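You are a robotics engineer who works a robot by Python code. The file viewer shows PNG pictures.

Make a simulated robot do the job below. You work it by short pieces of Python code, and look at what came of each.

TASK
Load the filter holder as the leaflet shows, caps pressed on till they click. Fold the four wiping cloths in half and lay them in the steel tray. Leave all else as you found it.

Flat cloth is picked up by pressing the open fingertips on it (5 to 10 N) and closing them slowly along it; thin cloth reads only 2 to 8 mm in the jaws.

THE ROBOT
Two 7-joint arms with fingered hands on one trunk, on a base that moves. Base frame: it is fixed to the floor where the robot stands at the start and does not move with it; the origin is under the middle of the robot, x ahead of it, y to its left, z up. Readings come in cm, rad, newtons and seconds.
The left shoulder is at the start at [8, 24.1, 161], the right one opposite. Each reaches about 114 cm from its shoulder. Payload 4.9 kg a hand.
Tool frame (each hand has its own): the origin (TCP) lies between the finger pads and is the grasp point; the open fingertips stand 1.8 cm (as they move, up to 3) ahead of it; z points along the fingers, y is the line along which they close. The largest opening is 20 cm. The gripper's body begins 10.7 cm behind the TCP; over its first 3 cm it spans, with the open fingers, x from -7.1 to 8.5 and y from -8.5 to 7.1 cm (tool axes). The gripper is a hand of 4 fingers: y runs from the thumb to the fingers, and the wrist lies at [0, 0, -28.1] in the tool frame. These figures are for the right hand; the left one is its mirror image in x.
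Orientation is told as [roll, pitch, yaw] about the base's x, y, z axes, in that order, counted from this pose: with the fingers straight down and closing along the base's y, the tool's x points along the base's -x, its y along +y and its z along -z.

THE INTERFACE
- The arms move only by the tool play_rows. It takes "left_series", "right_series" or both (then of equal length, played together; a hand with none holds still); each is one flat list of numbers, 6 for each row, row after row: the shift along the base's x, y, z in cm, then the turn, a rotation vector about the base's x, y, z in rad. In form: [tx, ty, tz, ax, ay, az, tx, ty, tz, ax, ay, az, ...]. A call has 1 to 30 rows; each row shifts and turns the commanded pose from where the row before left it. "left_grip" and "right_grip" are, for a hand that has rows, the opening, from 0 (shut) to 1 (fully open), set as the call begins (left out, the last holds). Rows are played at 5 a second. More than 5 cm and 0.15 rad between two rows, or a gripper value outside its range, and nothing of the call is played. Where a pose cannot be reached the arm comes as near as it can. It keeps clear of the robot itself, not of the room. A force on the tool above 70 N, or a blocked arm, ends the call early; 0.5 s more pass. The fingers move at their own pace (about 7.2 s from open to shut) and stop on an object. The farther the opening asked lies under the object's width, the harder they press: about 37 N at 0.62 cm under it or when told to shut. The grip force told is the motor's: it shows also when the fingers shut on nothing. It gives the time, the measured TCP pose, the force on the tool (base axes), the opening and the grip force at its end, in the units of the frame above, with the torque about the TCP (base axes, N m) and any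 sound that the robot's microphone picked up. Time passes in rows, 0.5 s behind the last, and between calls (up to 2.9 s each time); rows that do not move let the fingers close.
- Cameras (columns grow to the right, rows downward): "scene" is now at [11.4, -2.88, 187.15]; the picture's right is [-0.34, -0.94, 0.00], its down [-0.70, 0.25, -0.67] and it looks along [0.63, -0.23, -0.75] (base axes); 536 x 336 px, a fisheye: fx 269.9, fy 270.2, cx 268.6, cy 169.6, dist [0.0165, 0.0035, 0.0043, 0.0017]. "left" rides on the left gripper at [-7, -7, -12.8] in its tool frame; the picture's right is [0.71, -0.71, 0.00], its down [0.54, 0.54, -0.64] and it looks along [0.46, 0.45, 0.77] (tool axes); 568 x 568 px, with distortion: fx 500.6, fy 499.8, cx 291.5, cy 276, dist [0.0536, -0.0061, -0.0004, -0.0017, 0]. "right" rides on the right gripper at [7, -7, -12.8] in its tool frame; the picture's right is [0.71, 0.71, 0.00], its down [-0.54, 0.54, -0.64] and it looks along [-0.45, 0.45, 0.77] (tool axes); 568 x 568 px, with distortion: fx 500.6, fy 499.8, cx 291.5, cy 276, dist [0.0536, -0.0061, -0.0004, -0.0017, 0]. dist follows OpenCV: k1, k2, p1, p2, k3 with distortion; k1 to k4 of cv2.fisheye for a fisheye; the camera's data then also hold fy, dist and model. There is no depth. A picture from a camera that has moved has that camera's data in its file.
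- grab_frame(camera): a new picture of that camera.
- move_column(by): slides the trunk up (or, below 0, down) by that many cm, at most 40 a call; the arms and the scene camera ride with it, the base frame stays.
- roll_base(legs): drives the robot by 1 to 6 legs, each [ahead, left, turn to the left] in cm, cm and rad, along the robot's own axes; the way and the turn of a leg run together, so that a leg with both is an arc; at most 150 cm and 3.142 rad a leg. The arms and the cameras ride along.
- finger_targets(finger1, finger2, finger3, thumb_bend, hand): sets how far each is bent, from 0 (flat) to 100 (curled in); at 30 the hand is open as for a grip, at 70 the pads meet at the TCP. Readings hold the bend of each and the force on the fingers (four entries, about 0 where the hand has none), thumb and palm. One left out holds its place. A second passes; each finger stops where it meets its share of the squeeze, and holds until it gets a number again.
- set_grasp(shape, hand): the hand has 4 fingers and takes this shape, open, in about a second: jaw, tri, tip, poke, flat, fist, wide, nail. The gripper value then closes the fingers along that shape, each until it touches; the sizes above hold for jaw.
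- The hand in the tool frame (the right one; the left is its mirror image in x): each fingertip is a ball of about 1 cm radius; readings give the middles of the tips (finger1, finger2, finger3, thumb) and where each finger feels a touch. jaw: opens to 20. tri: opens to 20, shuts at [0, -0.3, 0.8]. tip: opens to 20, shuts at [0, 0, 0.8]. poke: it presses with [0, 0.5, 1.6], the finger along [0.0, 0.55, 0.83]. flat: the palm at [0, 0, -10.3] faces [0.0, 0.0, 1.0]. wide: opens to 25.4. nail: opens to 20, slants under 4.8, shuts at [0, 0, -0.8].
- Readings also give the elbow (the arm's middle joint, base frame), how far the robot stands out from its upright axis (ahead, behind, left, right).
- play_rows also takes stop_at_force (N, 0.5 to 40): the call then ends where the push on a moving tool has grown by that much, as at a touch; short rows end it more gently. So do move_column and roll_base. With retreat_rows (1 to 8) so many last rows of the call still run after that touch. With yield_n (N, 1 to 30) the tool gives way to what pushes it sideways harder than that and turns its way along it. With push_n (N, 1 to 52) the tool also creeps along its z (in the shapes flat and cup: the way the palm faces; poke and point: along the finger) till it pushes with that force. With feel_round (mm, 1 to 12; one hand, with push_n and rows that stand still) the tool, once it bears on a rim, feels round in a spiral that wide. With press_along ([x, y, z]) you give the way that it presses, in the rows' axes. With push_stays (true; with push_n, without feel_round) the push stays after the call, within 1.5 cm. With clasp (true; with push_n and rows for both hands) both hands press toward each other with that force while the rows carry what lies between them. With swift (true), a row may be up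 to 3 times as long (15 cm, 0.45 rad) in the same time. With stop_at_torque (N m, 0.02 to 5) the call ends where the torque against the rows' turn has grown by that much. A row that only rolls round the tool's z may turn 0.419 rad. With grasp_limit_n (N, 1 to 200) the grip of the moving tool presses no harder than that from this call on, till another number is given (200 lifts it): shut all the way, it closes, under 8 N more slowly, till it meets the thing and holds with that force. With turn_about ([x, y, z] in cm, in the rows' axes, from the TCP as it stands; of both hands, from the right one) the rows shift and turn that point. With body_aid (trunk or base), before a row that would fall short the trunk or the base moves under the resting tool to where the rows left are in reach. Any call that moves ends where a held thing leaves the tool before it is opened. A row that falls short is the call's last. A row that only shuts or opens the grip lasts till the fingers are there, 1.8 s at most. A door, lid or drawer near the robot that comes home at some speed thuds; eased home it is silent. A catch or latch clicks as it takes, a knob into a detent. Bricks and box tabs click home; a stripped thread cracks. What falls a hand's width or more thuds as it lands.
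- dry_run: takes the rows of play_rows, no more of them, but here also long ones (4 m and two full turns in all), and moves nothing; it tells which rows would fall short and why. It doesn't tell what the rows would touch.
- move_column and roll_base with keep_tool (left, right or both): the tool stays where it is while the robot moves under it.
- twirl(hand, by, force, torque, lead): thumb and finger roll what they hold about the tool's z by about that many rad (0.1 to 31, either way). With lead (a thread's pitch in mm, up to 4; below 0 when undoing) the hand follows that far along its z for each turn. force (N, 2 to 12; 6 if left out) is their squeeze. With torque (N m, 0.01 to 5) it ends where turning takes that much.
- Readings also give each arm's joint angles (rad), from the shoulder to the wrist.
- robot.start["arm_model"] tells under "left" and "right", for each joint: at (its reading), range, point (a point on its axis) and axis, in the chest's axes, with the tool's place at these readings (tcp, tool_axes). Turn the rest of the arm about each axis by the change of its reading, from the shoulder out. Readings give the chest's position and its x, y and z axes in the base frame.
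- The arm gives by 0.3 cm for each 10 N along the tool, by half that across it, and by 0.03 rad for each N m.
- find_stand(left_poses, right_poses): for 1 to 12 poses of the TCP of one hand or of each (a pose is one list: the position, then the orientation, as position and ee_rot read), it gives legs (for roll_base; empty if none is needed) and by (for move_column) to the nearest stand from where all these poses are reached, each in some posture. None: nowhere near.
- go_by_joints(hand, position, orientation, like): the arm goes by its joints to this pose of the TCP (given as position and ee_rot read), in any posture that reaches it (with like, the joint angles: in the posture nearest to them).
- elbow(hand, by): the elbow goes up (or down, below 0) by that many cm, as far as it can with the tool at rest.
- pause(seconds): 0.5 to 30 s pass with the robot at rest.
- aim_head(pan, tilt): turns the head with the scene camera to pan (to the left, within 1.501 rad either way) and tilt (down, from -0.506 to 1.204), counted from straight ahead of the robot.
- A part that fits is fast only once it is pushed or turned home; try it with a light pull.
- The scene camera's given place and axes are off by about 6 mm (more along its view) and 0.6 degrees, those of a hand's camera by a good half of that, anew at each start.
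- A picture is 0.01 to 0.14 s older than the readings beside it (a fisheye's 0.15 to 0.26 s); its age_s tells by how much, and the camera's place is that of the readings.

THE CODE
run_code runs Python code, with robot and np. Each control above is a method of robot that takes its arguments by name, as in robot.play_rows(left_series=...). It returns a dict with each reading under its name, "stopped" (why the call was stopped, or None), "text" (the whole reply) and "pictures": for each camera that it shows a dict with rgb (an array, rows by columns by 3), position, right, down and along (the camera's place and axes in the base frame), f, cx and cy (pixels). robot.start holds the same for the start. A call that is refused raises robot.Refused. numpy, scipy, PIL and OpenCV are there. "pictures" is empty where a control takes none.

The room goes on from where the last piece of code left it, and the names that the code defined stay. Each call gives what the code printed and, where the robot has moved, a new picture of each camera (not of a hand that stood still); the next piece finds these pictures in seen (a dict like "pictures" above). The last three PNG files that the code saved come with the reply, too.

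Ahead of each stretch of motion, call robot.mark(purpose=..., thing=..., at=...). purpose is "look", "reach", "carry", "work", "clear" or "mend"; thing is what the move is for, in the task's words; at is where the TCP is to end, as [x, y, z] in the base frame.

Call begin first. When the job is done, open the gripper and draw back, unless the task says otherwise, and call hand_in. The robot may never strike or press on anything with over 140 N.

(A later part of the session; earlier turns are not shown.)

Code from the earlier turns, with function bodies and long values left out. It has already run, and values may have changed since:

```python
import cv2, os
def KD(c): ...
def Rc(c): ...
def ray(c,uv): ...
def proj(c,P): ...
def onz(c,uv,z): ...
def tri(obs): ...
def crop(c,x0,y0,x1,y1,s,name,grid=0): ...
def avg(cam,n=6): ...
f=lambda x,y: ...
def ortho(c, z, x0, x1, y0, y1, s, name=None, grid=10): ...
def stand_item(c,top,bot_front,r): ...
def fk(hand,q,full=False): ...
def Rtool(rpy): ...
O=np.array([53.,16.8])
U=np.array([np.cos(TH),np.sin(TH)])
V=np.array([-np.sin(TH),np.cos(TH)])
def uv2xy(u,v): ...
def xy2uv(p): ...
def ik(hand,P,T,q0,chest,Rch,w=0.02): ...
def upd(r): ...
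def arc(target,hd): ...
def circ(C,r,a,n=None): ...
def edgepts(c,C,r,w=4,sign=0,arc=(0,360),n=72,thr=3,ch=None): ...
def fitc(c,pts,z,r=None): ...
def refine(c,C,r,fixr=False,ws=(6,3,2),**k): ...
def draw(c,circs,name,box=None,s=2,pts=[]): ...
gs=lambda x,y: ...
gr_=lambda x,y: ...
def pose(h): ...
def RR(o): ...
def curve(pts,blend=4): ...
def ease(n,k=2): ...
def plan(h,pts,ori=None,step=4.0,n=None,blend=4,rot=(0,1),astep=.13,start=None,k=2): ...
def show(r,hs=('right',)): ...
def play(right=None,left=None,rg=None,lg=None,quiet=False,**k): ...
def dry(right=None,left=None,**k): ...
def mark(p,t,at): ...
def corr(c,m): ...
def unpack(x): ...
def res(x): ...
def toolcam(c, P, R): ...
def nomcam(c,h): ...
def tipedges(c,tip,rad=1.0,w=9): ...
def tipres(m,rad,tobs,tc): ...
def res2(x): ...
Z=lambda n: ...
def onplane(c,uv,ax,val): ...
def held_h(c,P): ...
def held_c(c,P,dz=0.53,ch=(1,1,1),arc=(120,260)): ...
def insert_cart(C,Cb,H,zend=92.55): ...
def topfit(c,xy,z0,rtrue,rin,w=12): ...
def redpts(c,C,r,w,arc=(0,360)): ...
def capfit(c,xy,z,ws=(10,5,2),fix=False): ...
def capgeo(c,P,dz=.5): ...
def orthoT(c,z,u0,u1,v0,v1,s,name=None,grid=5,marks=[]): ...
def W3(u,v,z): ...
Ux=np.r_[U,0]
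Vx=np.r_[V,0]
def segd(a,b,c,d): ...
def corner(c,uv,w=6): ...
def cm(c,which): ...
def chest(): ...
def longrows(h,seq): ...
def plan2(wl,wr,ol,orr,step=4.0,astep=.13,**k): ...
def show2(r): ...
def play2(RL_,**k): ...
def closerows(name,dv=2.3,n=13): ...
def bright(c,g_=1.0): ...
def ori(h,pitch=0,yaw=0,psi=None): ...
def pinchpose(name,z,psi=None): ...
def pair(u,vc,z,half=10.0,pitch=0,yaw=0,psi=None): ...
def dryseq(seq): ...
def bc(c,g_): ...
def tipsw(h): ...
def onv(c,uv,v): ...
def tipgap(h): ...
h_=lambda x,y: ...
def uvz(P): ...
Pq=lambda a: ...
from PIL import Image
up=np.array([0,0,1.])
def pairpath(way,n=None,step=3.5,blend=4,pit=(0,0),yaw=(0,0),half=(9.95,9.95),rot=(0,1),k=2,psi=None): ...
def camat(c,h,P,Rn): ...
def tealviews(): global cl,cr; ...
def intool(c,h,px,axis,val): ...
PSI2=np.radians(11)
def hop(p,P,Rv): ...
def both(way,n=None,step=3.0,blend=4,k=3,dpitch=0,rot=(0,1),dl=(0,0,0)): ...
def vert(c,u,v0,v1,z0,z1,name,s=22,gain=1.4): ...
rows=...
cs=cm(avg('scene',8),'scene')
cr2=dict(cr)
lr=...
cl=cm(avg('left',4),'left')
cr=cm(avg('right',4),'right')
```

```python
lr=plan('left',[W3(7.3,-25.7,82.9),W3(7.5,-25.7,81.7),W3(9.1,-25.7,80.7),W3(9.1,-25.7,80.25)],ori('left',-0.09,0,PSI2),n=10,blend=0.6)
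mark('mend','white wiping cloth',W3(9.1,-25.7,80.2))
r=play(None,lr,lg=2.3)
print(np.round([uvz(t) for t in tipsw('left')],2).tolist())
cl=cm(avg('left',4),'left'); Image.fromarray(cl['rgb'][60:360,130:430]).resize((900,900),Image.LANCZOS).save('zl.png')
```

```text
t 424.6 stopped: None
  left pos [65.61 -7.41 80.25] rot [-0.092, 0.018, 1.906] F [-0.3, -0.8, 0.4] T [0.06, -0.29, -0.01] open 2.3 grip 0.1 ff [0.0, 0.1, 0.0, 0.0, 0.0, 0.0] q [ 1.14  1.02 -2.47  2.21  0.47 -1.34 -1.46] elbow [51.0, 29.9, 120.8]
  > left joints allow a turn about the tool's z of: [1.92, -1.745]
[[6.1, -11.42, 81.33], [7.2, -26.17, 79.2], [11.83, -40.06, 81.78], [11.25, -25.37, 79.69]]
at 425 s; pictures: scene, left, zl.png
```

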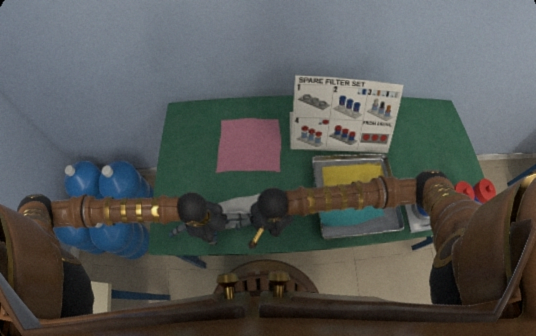

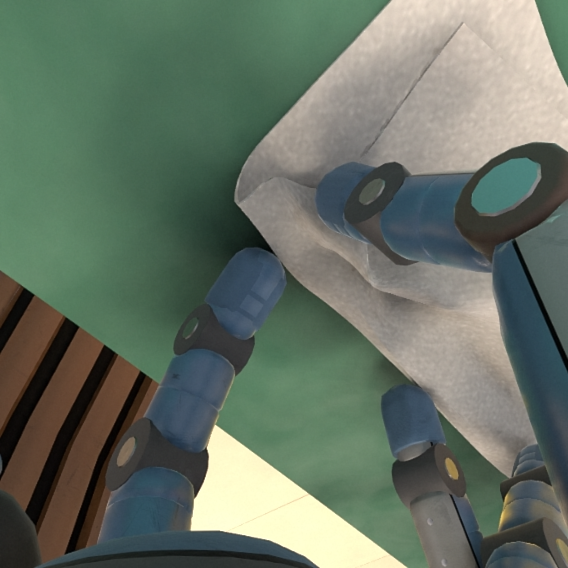

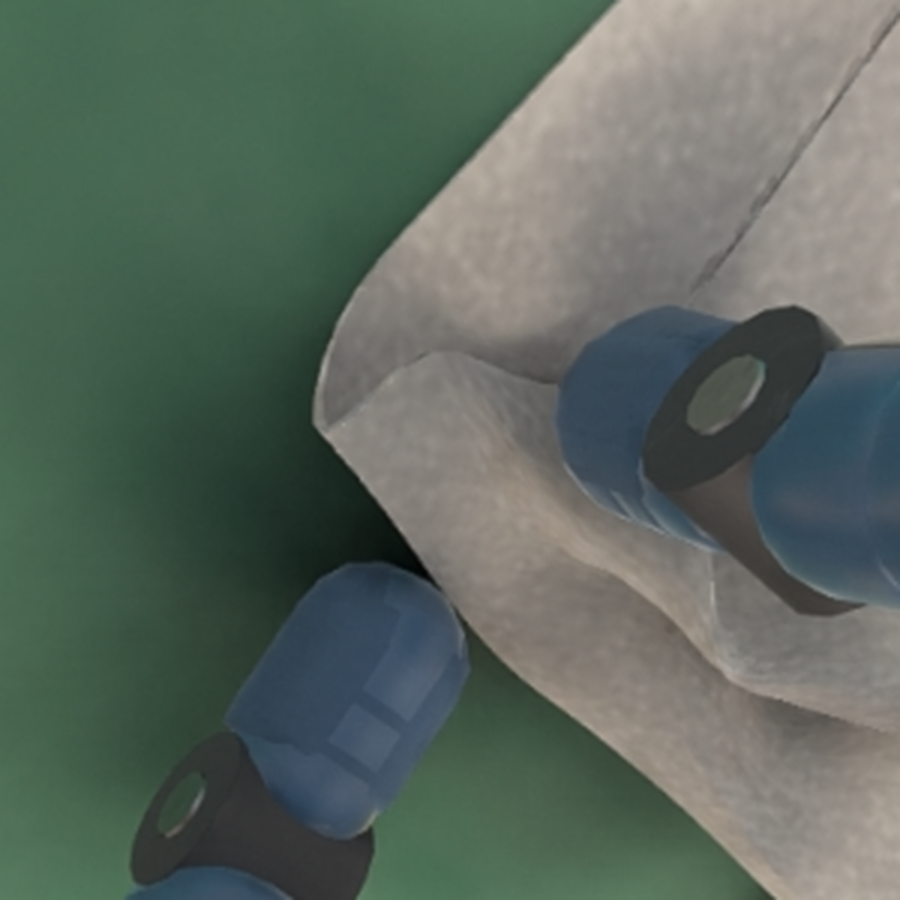

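```python
lr=np.r_[np.tile([0,0,0.08,0,0,0],(3,1)),Z(6)]
r=play(None,lr,lg=0,grasp_limit_n=7)
print(tipgap('left'),np.round([uvz(t) for t in tipsw('left')],2).tolist())
```

```text
t 427.8 stopped: None
  left pos [65.62 -7.39 80.49] rot [-0.094, 0.017, 1.906] F [-0.2, -1.4, 0.8] T [0.36, -0.15, 0.07] open 0.0 grip 7.5 ff [0.1, 0.0, 0.1, 0.0, 0.0, 0.0] q [ 1.14  1.02 -2.47  2.22  0.47 -1.35 -1.46] elbow [51.0, 29.9, 120.9]
  > left_mean force: [-0.25, -1.43, 0.82]
  > right_mean force: [0.84, -0.31, -0.47]
  > left joints allow a turn about the tool's z of: [1.92, -1.92]
1.323971298782568 [[6.92, -14.34, 79.7], [8.45, -25.87, 79.3], [11.42, -37.44, 80.15], [9.7, -25.64, 79.67]]
at 428 s; pictures: scene, left
```

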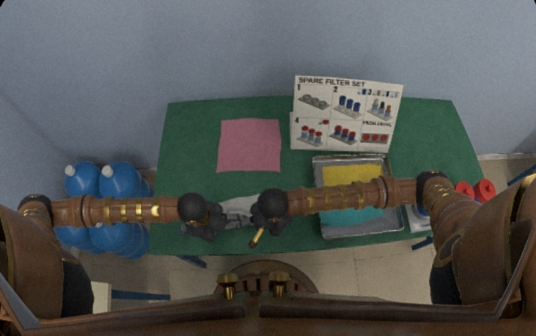

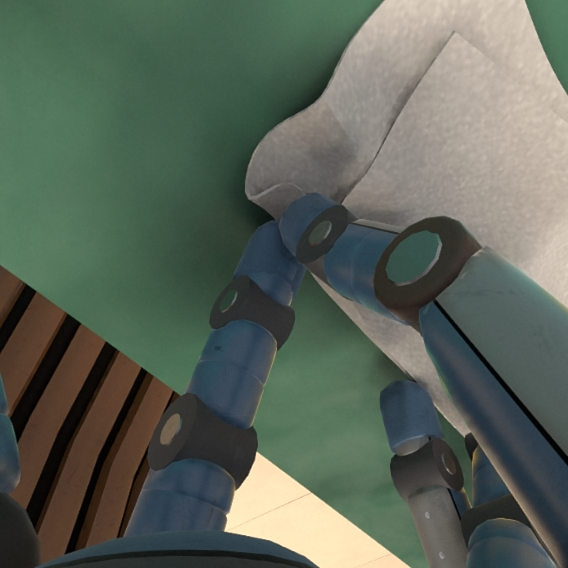

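```python
lr=np.array([[0,0,dz,0,0,0] for dz in(0.5,0.8,0.9,0.8)])
r=play(None,lr)
print(tipgap('left'),np.round([uvz(t) for t in tipsw('left')],2).tolist())
cl=cm(avg('left',4),'left'); Image.fromarray(cl['rgb'][40:340,150:450]).resize((900,900),Image.LANCZOS).save('zl.png')
```

```text
t 429.1 stopped: None
  left pos [65.56 -7.38 83.52] rot [-0.094, 0.017, 1.904] F [-0.7, -0.4, 0.6] T [0.01, -0.29, -0.12] open 0.0 grip 2.4 ff [0.1, 0.1, 0.0, 0.0, 0.0, 0.0] q [ 1.15  1.05 -2.44  2.29  0.5  -1.4  -1.45] elbow [51.2, 30.6, 121.9]
  > left joints allow a turn about the tool's z of: [1.92, -5.061]
1.5678328992593569 [[6.56, -12.76, 83.44], [8.36, -25.94, 82.42], [11.61, -38.59, 83.89], [9.85, -25.57, 82.7]]
at 429 s; pictures: scene, left, zl.png
```

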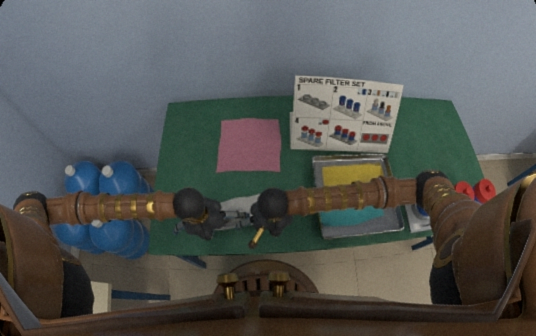

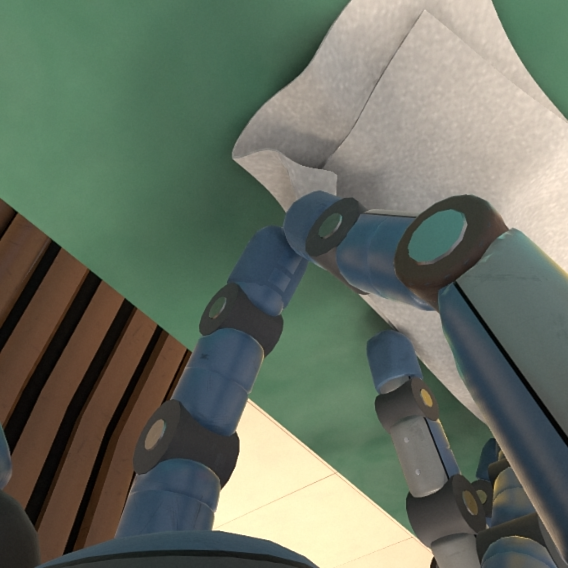

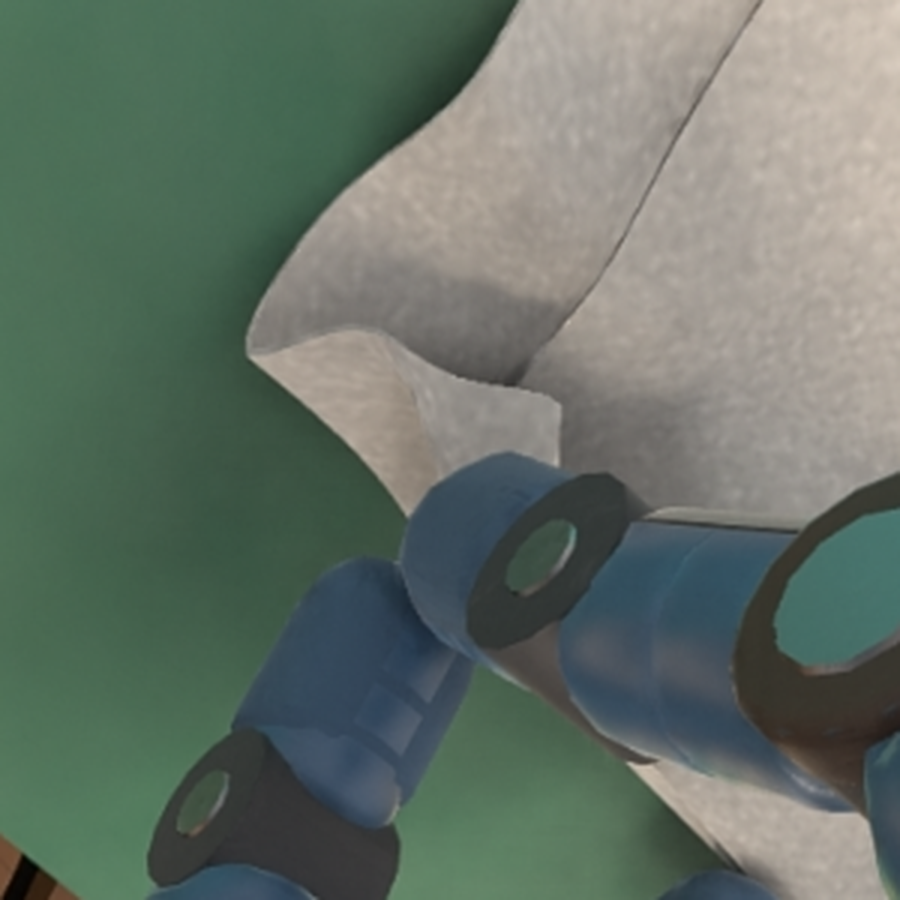

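```python
cl0=cl
r=play(None,np.tile(np.r_[0.15*Ux,0,0,0],(6,1)),lg=3.4)
cl=cm(avg('left',4),'left')
orthoT(cl,78.5,0,26,-50,-16,28,'o_l.png'); Image.fromarray(cl['rgb'][40:380,130:470]).resize((1020,1020),Image.LANCZOS).save('zl.png')
print(np.round([uvz(t) for t in tipsw('left')],2).tolist(), np.round(uvz(np.array(cl['position'])),1))
```

```text
t 430.9 stopped: None
  left pos [66.52 -7.21 83.45] rot [-0.094, 0.017, 1.906] F [-1.5, -1.4, 0.8] T [0.24, -0.43, 0.07] open 3.52 grip 0.1 ff [0.0, 0.1, 0.0, 0.1, 0.1, 0.0] q [ 1.14  1.05 -2.42  2.27  0.52 -1.39 -1.46] elbow [51.6, 30.5, 122.1]
  > left joints allow a turn about the tool's z of: [1.92, -5.061]
[[6.99, -11.31, 84.48], [7.47, -26.24, 82.42], [12.74, -39.73, 84.76], [12.68, -25.16, 82.87]] [ 14.2 -17.4  96.6]
at 431 s; pictures: scene, left, o_l.png, zl.png
```

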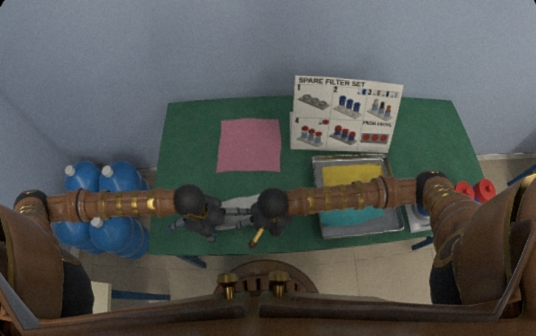

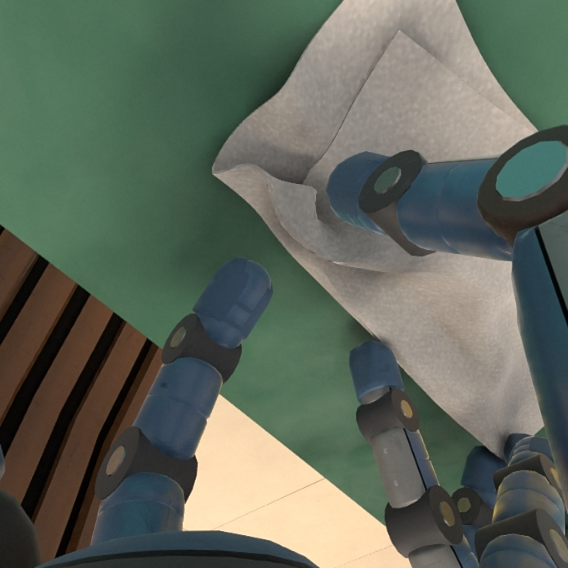

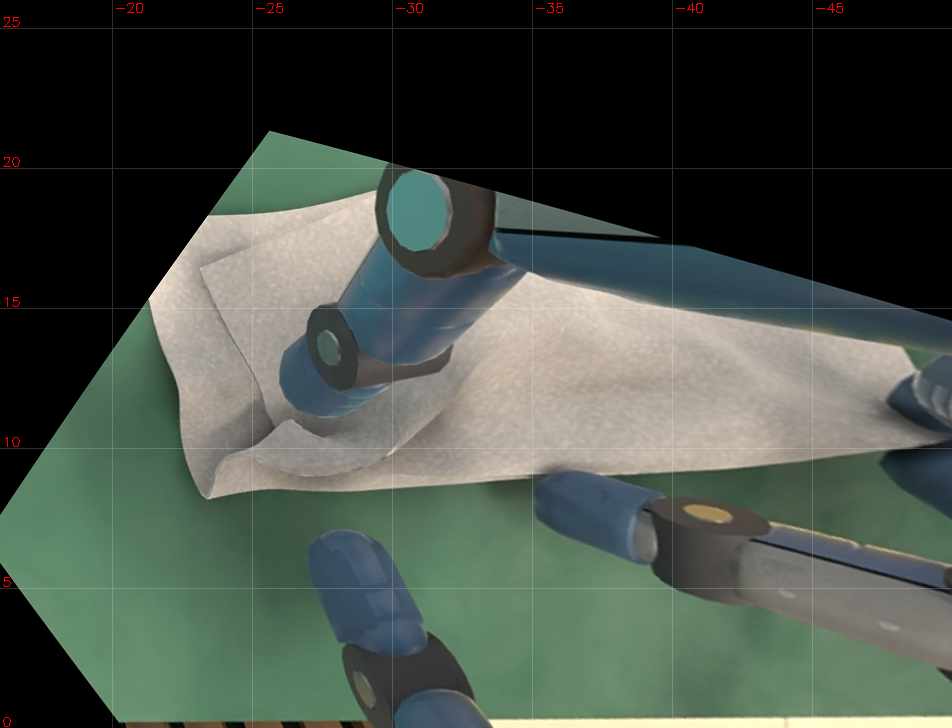

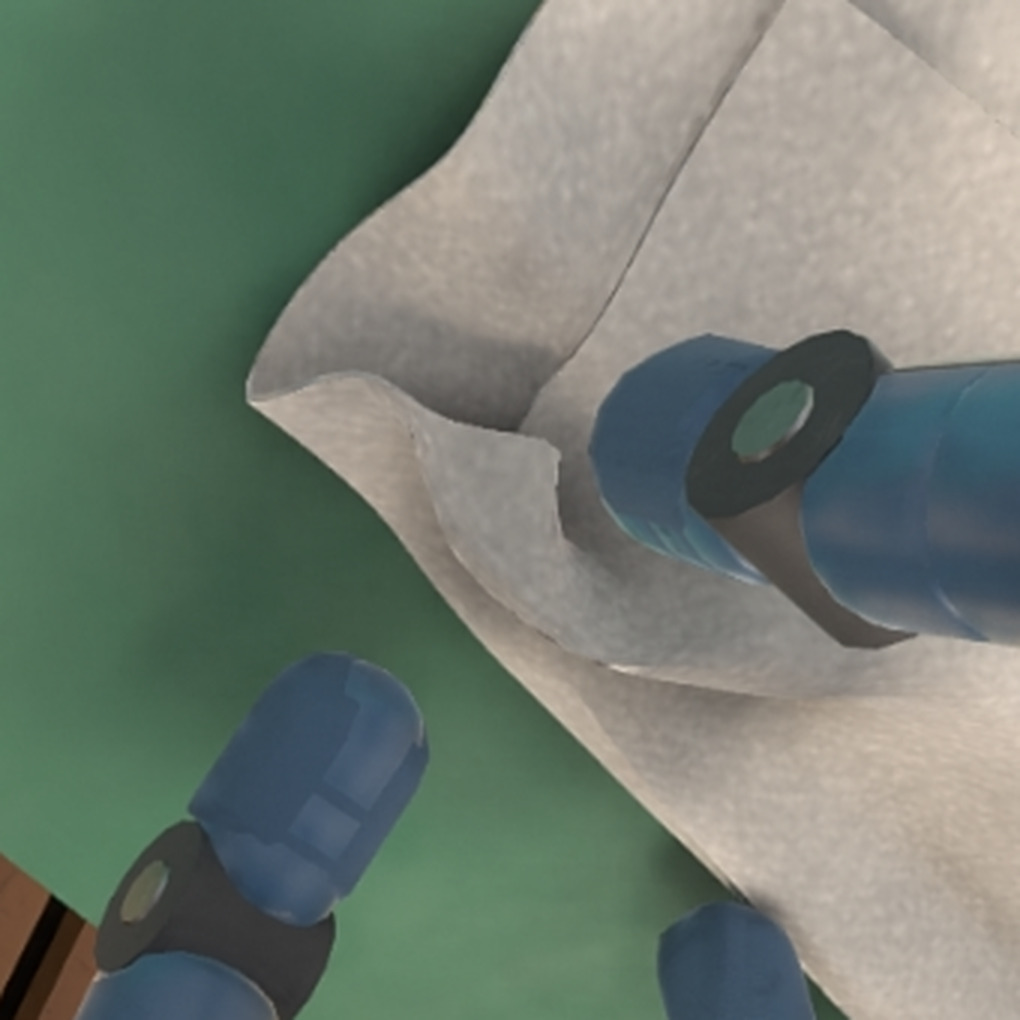

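```python
PL=W3(8.6,-26.3,80.6)
lr=plan('left',[W3(8.4,-26.3,82.2),PL],ori('left',-0.035,0,PSI2),n=6,blend=0.8)
r=play(None,lr,lg=2.3)
r=play(None,Z(7),push_n=8)
print(np.round([uvz(t) for t in tipsw('left')],2).tolist())
cl=cm(avg('left',4),'left'); Image.fromarray(cl['rgb'][60:360,130:430]).resize((900,900),Image.LANCZOS).save('zl.png')
```

```text
t 432.5 stopped: None
  left pos [65.14 -8.06 80.65] rot [-0.033, 0.004, 1.899] F [-0.4, -0.7, 1.3] T [-0.01, -0.38, -0.03] open 2.26 grip 0.0 ff [0.1, 0.1, 0.0, 0.0, 0.1, 0.0] q [ 1.12  1.02 -2.44  2.21  0.56 -1.36 -1.49] elbow [51.9, 29.5, 120.7]
  > left joints allow a turn about the tool's z of: [1.92, -5.061]
t 434.1 stopped: None
  left pos [65.24 -8.06 80.05] rot [-0.035, 0.004, 1.901] F [-0.3, 1.6, 4.2] T [-0.08, -0.5, 0.0] open 2.27 grip 0.0 ff [0.0, 0.0, 0.0, 0.0, 0.0, 0.0] q [ 1.12  1.01 -2.44  2.19  0.55 -1.35 -1.48] elbow [51.9, 29.3, 120.5]
  > left_mean force: [-0.58, 0.02, 2.0]
  > right_mean force: [0.86, -0.55, -0.44]
  > left joints allow a turn about the tool's z of: [1.92, -5.061]
[[5.85, -11.94, 81.27], [6.66, -26.72, 79.18], [11.37, -40.68, 81.46], [10.76, -25.91, 79.39]]
at 434 s; pictures: scene, left, zl.png
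```

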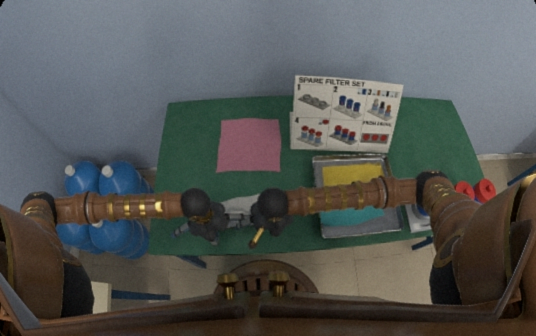

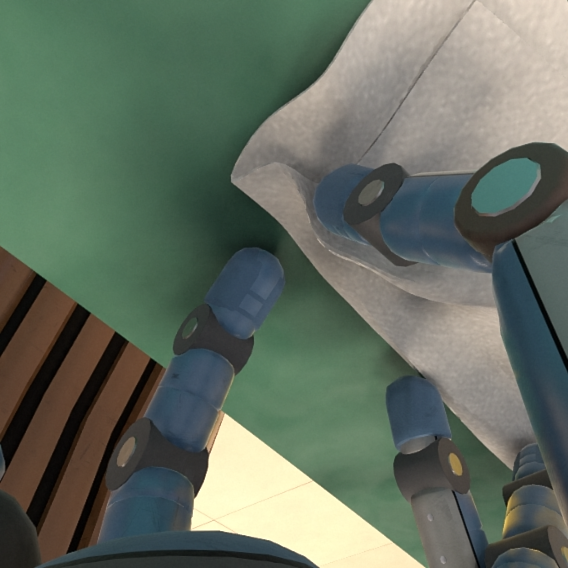

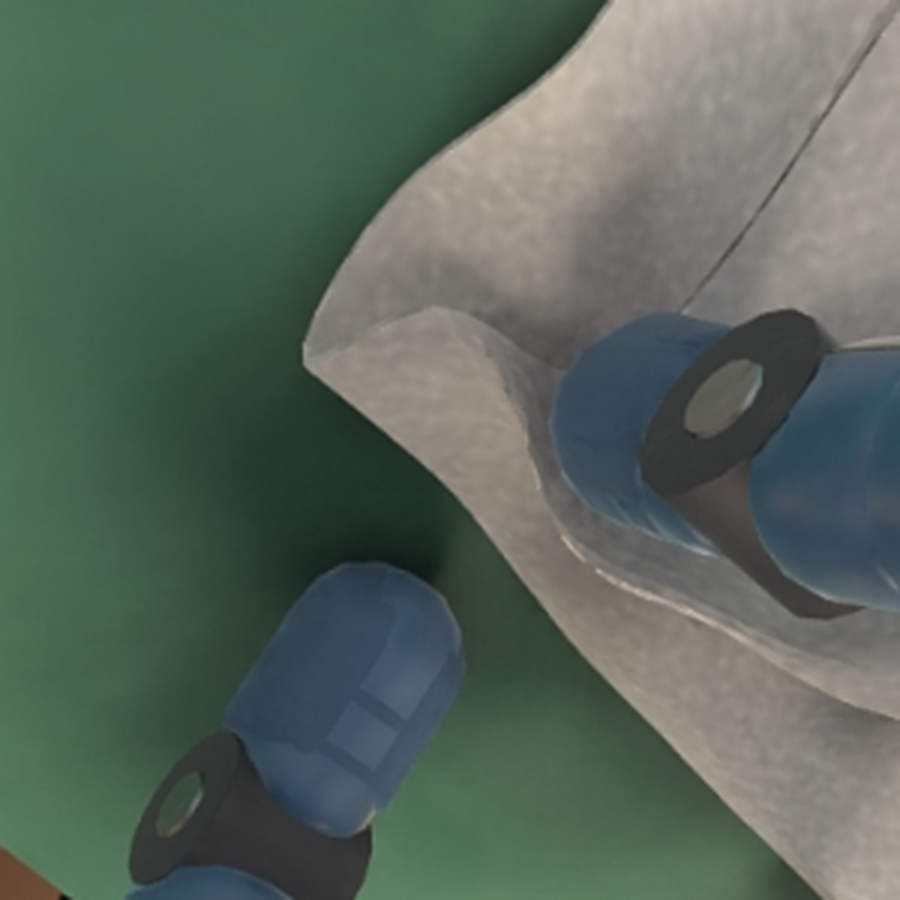

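```python
lr=np.r_[np.tile(np.r_[0.2*Ux-0.04*up,0.003*Vx],(5,1)),Z(5)]
r=play(None,lr,lg=0,push_n=7,grasp_limit_n=10)
print(tipgap('left'),np.round([uvz(t) for t in tipsw('left')],2).tolist())
cl=cm(avg('left',4),'left'); Image.fromarray(cl['rgb'][60:360,130:430]).resize((900,900),Image.LANCZOS).save('zl.png')
```

```text
t 436.6 stopped: None
  left pos [66.17 -7.94 79.93] rot [-0.017, 0.002, 1.902] F [-1.4, -1.3, 5.1] T [0.23, -0.36, -0.02] open 0.51 grip 10.0 ff [0.0, 0.1, 0.0, 0.0, 0.0, 0.0] q [ 1.1   1.01 -2.41  2.17  0.6  -1.34 -1.51] elbow [52.5, 29.2, 120.7]
  > left_mean force: [-1.86, -1.33, 4.63]
  > right_mean force: [1.25, -0.34, -0.5]
  > left joints allow a turn about the tool's z of: [1.92, -5.061]
1.923278450978953 [[7.31, -14.54, 79.42], [9.32, -26.4, 79.14], [11.92, -38.09, 79.48], [11.18, -25.99, 79.39]]
at 437 s; pictures: scene, left, zl.png
```

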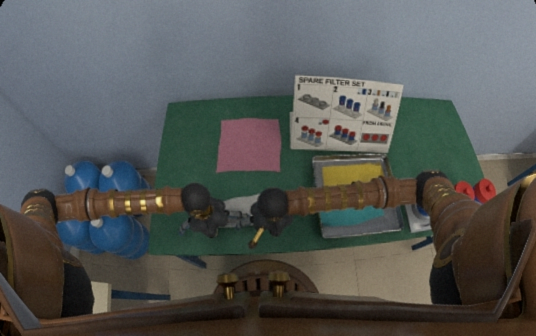

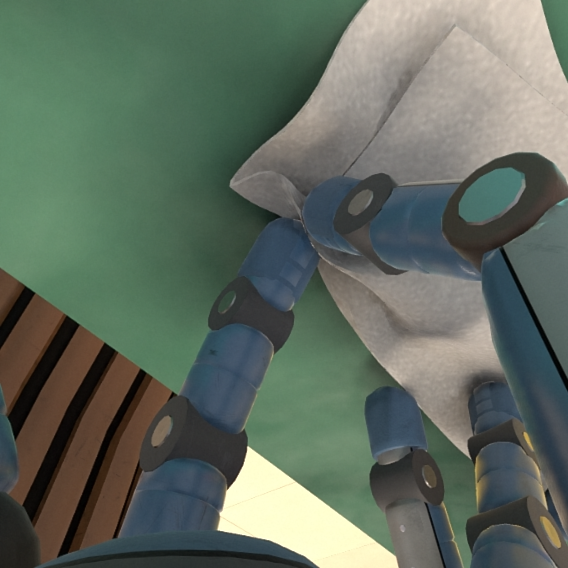

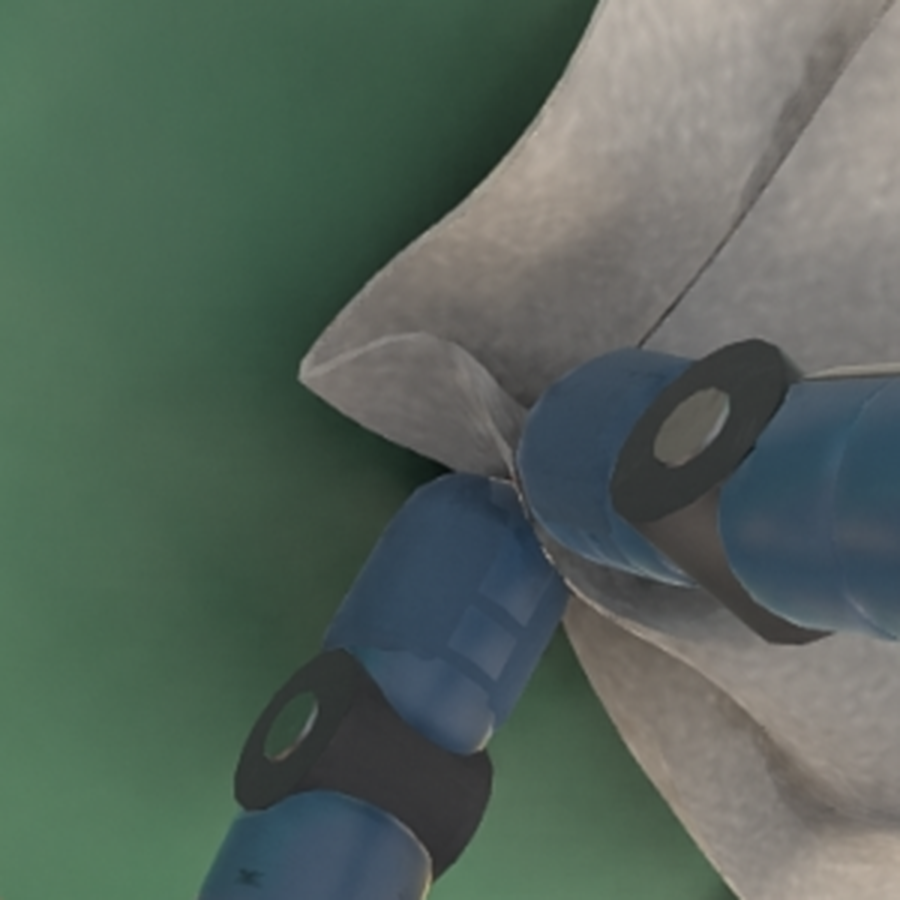

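```python
lr=np.array([[0,0,dz,0,0,0] for dz in(0.5,0.8,1.0,1.0,0.8)]); rr=np.array([[0,0,dz,0,0,0] for dz in(0.1,0.3,0.6,0.9,0.8)])
r=play2((rr,lr))
print(tipgap('left'),np.round([uvz(t) for t in tipsw('left')],2).tolist())
cl=cm(avg('left',4),'left'); Image.fromarray(cl['rgb'][40:340,150:450]).resize((900,900),Image.LANCZOS).save('zl.png')
```

```text
t 438.2 stopped: None
  left uv [  9.57 -26.31] z 83.89 F [-0.2, -1.1, -0.2] open 0.51 grip 9.8 ff [0.0, 0.0, 0.1, 0.0, 0.0, 0.0] 
     tips [[-11.52, -0.02, 0.56], [0.01, 0.29, 0.79], [11.54, -0.02, 0.6], [0.01, -1.56, 0.64]] touch None q [ 1.11  1.05 -2.37  2.25  0.64 -1.41 -1.49]
  right uv [ 10.55 -46.22] z 84.02 F [1.3, -0.3, -0.4] open 1.2 grip 6.5 ff [0.0, 0.1, 0.0, 0.0, 0.0, 0.0] 
     tips [[11.54, 0.02, 0.62], [-0.02, 1.08, 0.34], [-11.6, 0.02, 0.77], [-0.02, -0.9, 0.5]] touch None q [ 0.83  0.82 -2.24  2.18  0.46 -1.59  1.42]
1.8560711193270587 [[7.41, -15.0, 83.31], [9.3, -26.38, 83.1], [11.79, -37.64, 83.31], [11.11, -26.03, 83.27]]
at 438 s; pictures: scene, right, left, zl.png
```

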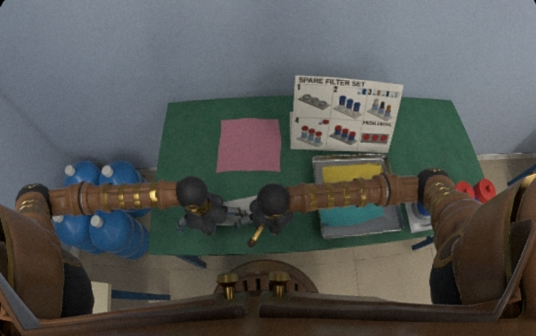

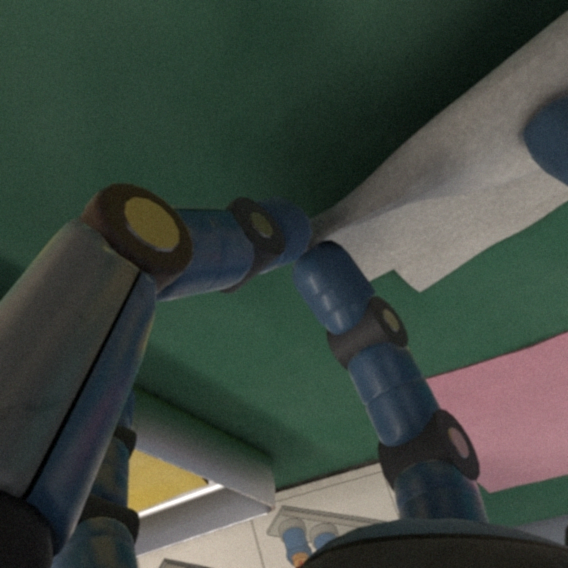

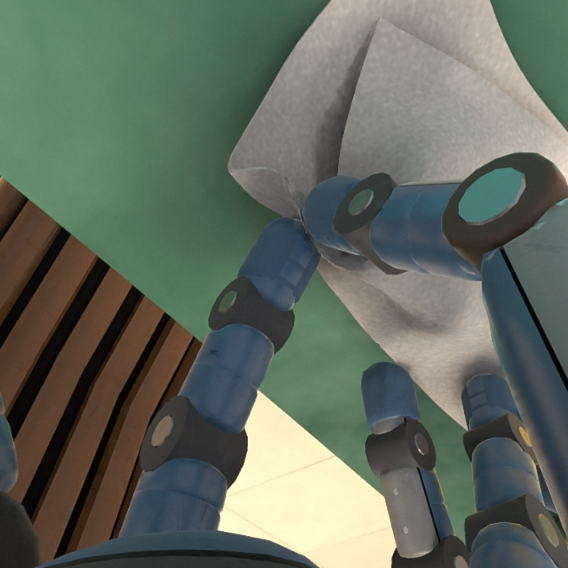

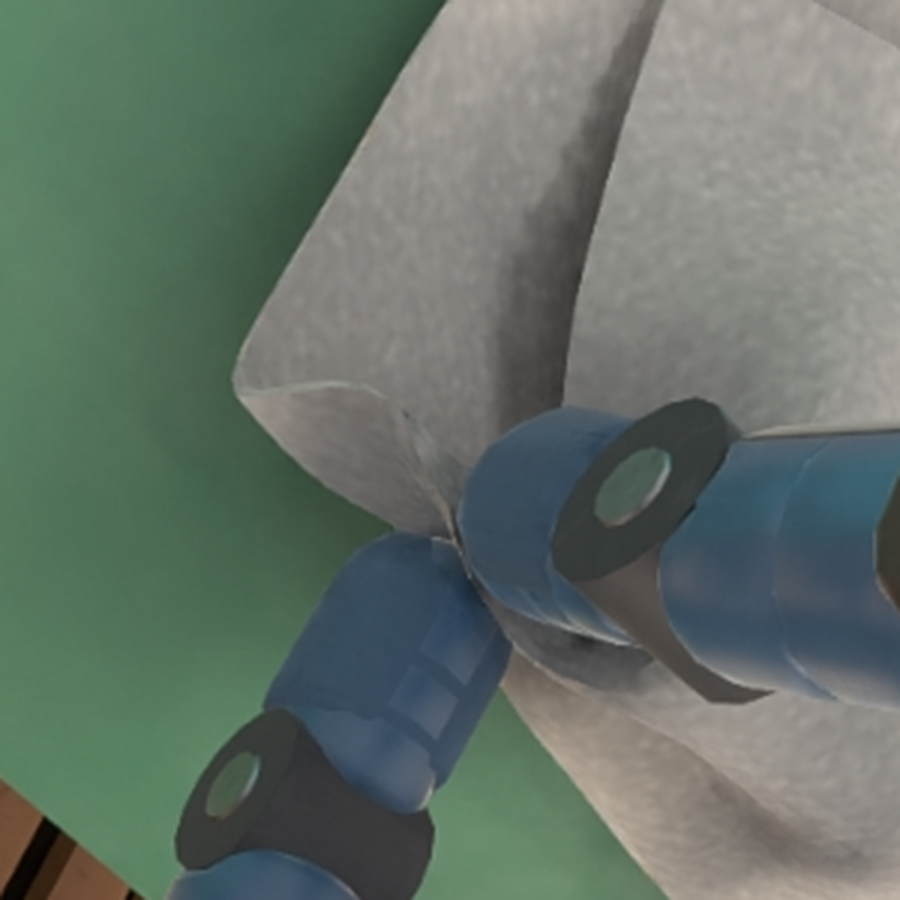

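```python
mark('carry','white wiping cloth',W3(16,-88,83))
rows=both([(12.5,-36.5,90),(15,-38,96.5)],step=2.4,blend=2,k=2,dl=(0,0.3,0))
r=play2(rows)
cs=cm(avg('scene',10),'scene'); cl=cm(avg('left',4),'left'); cr=cm(avg('right',4),'right')
vert(cs,15,-58,-18,78,102,'vs.png')
Image.fromarray(cl['rgb'][20:340,120:440]).resize((960,960),Image.LANCZOS).save('zl.png')
```

```text
t 440.2 stopped: None
  left uv [ 14.15 -27.79] z 96.98 F [-1.0, -0.6, 0.9] open 0.5 grip 10.6 ff [0.0, 0.1, 0.0, 0.0, 0.1, 0.1] 
     tips [[-11.52, -0.02, 0.56], [0.01, 0.29, 0.79], [11.54, -0.02, 0.6], [0.01, -1.56, 0.64]] touch None q [ 1.02  1.13 -2.05  2.4   0.92 -1.61 -1.47]
  right uv [ 15.17 -48.02] z 97.13 F [-0.7, -1.6, -0.1] open 1.2 grip 7.1 ff [0.0, 0.1, 0.1, 0.0, 0.1, 0.1] 
     tips [[11.54, 0.02, 0.62], [-0.02, 1.08, 0.34], [-11.6, 0.02, 0.77], [-0.02, -0.9, 0.5]] touch None q [ 0.78  0.94 -1.96  2.36  0.72 -1.78  1.4 ]
at 443 s; pictures: scene, right, left, vs.png, zl.png
```

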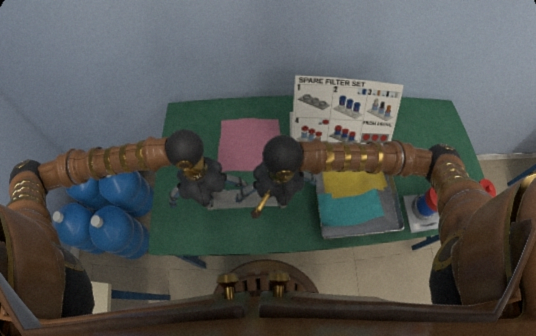

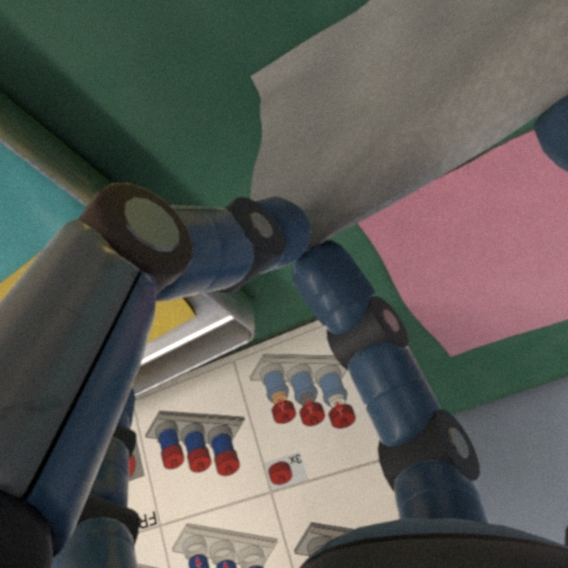

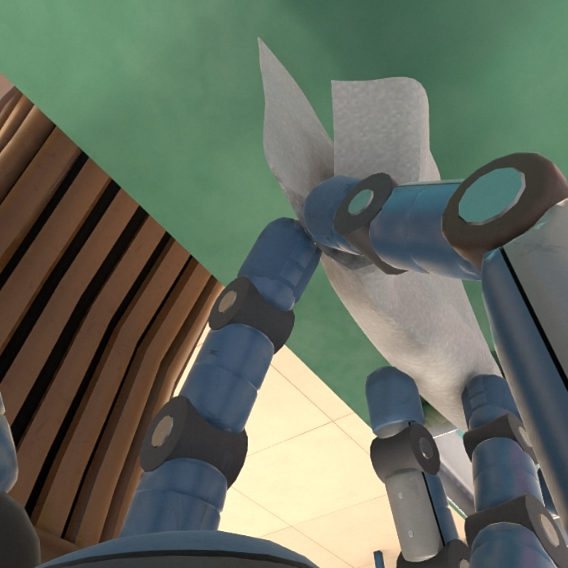

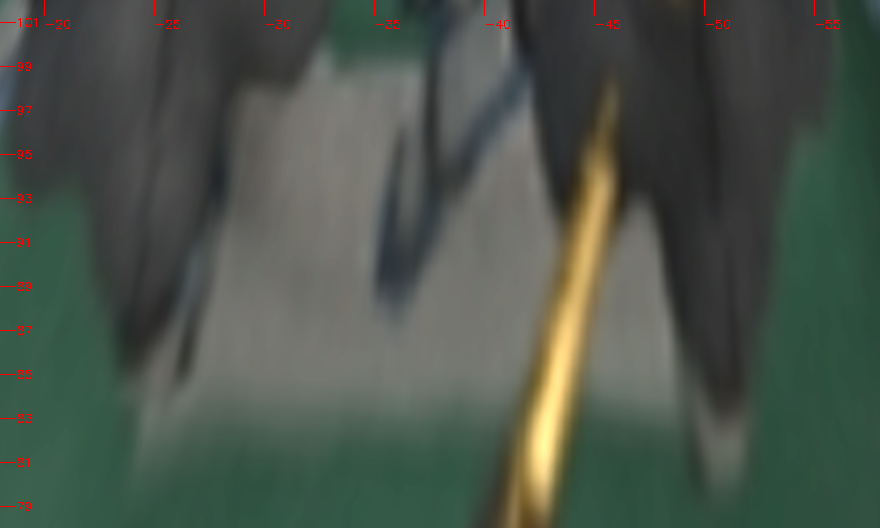

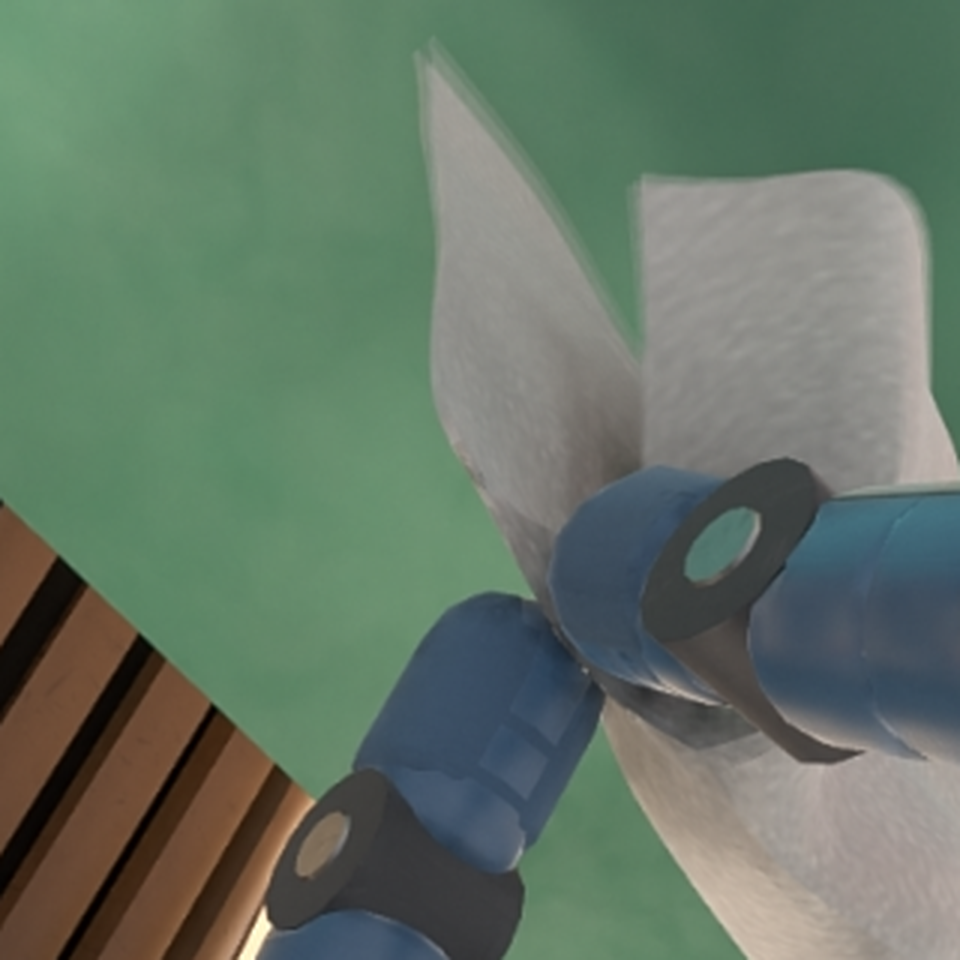

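```python
def both(way,n=None,step=3.0,blend=4,k=3,dpitch=0,rot=(0,1),dl=(0,0,0)):
    m0=(tipsw('left')[[1,3]].mean(0)+tipsw('right')[[1,3]].mean(0))/2
    C=curve([m0]+[W3(*w) for w in way],blend); L=np.r_[0,np.cumsum(np.linalg.norm(np.diff(C,axis=0),axis=1))]
    if n is None:
        n=1
        while np.diff(ease(n,k)).max()*L[-1]>step: n+=1
    s=ease(n,k); M=np.array([np.interp(s*L[-1],L,C[:,j]) for j in range(3)]).T
    a=np.clip((s-rot[0])/(rot[1]-rot[0]),0,1); out=[]
    for h in('right','left'):
        dp=dpitch[h] if isinstance(dpitch,dict) else dpitch
        t=tipsw(h)[[1,3]].mean(0); off=pose(h)[0]-t
        P=np.array([M[i]+(t-m0)+Pq(dp*a[i]).apply(off) for i in range(n+1)])
        if h=='left': P=P+a[:,None]*(dl[0]*Ux+dl[1]*Vx+dl[2]*up)
        out.append(np.c_[np.diff(P,axis=0),np.diff(a)[:,None]*Vx*dp])
    return tuple(out)
for h in('left','right'): print(h,np.round(uvz(tipsw(h)[[1,3]].mean(0)),2))
rows=both([(19,-50,98.6),(28,-72,98.6),(30.6,-79.7,96.3)],step=3.0,blend=5,k=3,dpitch={'left':-0.22,'right':-0.09},dl=(0.4,0,0.2))
print(len(rows[0])); dry(*rows)
r=play2(rows)
cs=cm(avg('scene',8),'scene'); cl=cm(avg('left',4),'left'); cr=cm(avg('right',4),'right')
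vert(cs,30.6,-100,-60,78,102,'vs.png')
for h in('left','right'): print(h,np.round(uvz(tipsw(h)[[1,3]].mean(0)),2))
```

```text
left [ 14.79 -27.67  96.28]
right [ 15.32 -48.02  96.73]
19
dry: every row is in reach
left fingertips at the last pose, as now bent (base frame): [[88.9, -37.1, 95.7], [92.3, -48.1, 95.9], [96.2, -58.9, 96.7], [94.1, -47.5, 96.5]]
right fingertips at the last pose, as now bent (base frame): [[92.3, -57.0, 95.8], [97.0, -67.6, 96.8], [99.8, -78.9, 96.8], [95.2, -68.2, 96.2]]
t 447.6 stopped: None
  left uv [ 29.99 -69.67] z 96.79 F [-1.5, -1.2, 1.2] open 0.5 grip 9.3 ff [0.1, 0.0, 0.1, 0.0, 0.0, 0.0] 
     tips [[-11.52, -0.02, 0.56], [0.01, 0.29, 0.79], [11.54, -0.02, 0.6], [0.01, -1.56, 0.64]] touch None q [-0.12  1.08 -1.53  1.5   0.84 -1.58 -1.34]
  right uv [ 30.64 -89.85] z 96.94 F [1.3, -0.5, -0.2] open 1.2 grip 6.8 ff [0.0, 0.0, 0.1, 0.0, 0.0, 0.0] 
     tips [[11.54, 0.02, 0.62], [-0.02, 1.08, 0.34], [-11.6, 0.02, 0.77], [-0.02, -0.9, 0.5]] touch None q [ 1.5   1.34 -1.95  2.04  1.02 -1.16  0.48]
left [ 30.77 -69.56  96.24]
right [ 30.83 -89.85  96.55]
at 449 s; pictures: scene, right, left, vs.png
```

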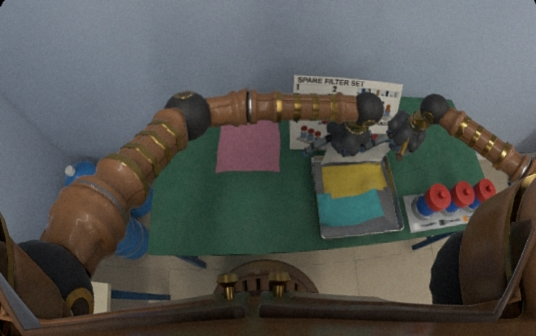

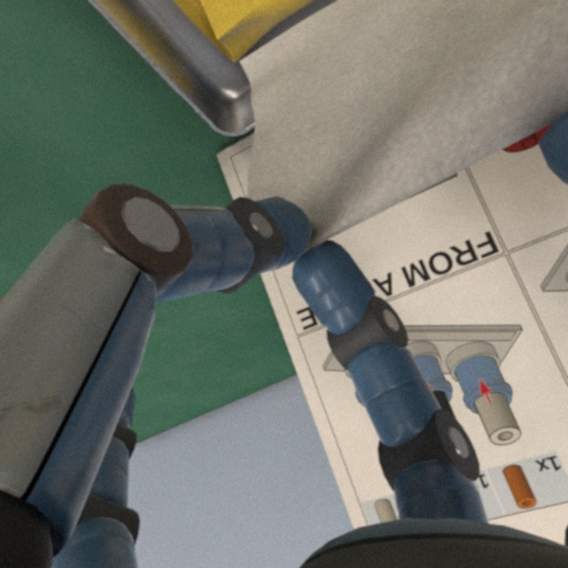

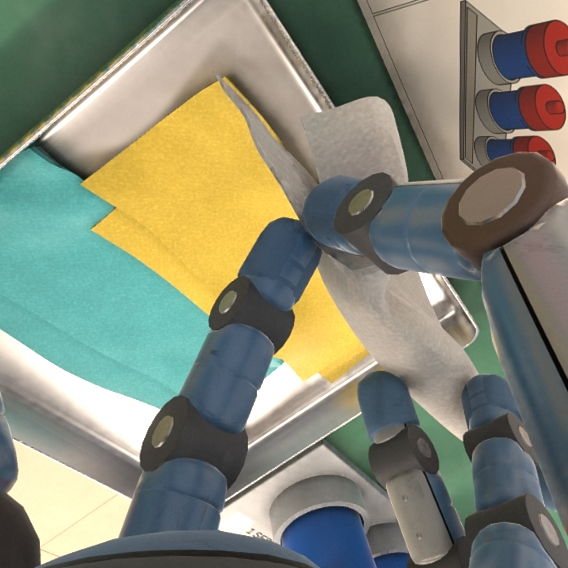

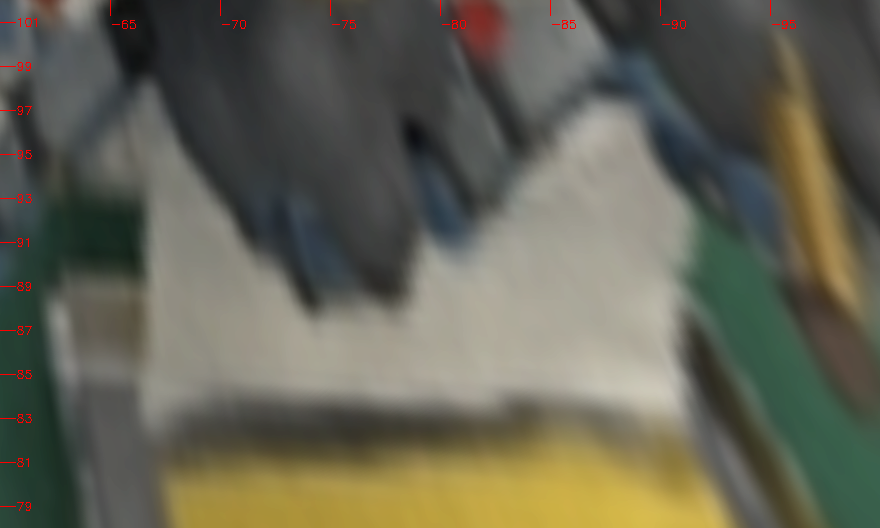

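```python
rows=both([(30.6,-79.7,93.5),(29.2,-79.7,91.4),(28.2,-79.7,89.7),(17.3,-79.7,82.0)],step=1.3,blend=0.8,k=2,dl=(0.8,0,0.2),rot=(0.3,1))
print(len(rows[0]))
r=play2(rows)
cs=cm(avg('scene',8),'scene'); cl=cm(avg('left',4),'left'); cr=cm(avg('right',4),'right')
cr2=dict(cr); cr2['rgb']=np.clip(cr['rgb']*1.4,0,255).astype(np.uint8)
orthoT(cl,79.6,8,38,-98,-60,24,'o_l.png'); orthoT(cr2,79.6,8,38,-98,-60,24,'o_r.png')
for h in('left','right'): print(h,np.round([uvz(t) for t in tipsw(h)],2).tolist())
```

```text
18
t 452.5 stopped: None
  left uv [ 17.36 -69.71] z 82.59 F [-0.6, -1.1, 0.7] open 0.5 grip 9.8 ff [0.1, 0.0, 0.1, 0.0, 0.0, 0.0] 
     tips [[-11.52, -0.02, 0.56], [0.01, 0.29, 0.79], [11.54, -0.02, 0.6], [0.01, -1.56, 0.64]] touch None q [-0.18  0.89 -1.69  1.5   0.66 -1.48 -1.15]
  right uv [ 17.12 -89.86] z 82.43 F [0.4, -0.3, 1.2] open 1.2 grip 6.6 ff [0.0, 0.1, 0.1, 0.0, 0.0, 0.1] 
     tips [[11.54, 0.02, 0.62], [-0.02, 1.08, 0.34], [-11.6, 0.02, 0.77], [-0.02, -0.9, 0.5]] touch None q [ 1.75  1.2  -2.31  2.06  0.68 -0.98  0.48]
left [[15.41, -58.4, 81.54], [17.27, -69.78, 81.76], [19.62, -81.05, 82.52], [19.0, -69.43, 82.32]]
right [[15.14, -78.53, 81.29], [18.23, -89.67, 82.35], [19.47, -101.24, 82.23], [16.38, -90.05, 81.74]]
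at 453 s; pictures: scene, right, left, o_l.png, o_r.png
```

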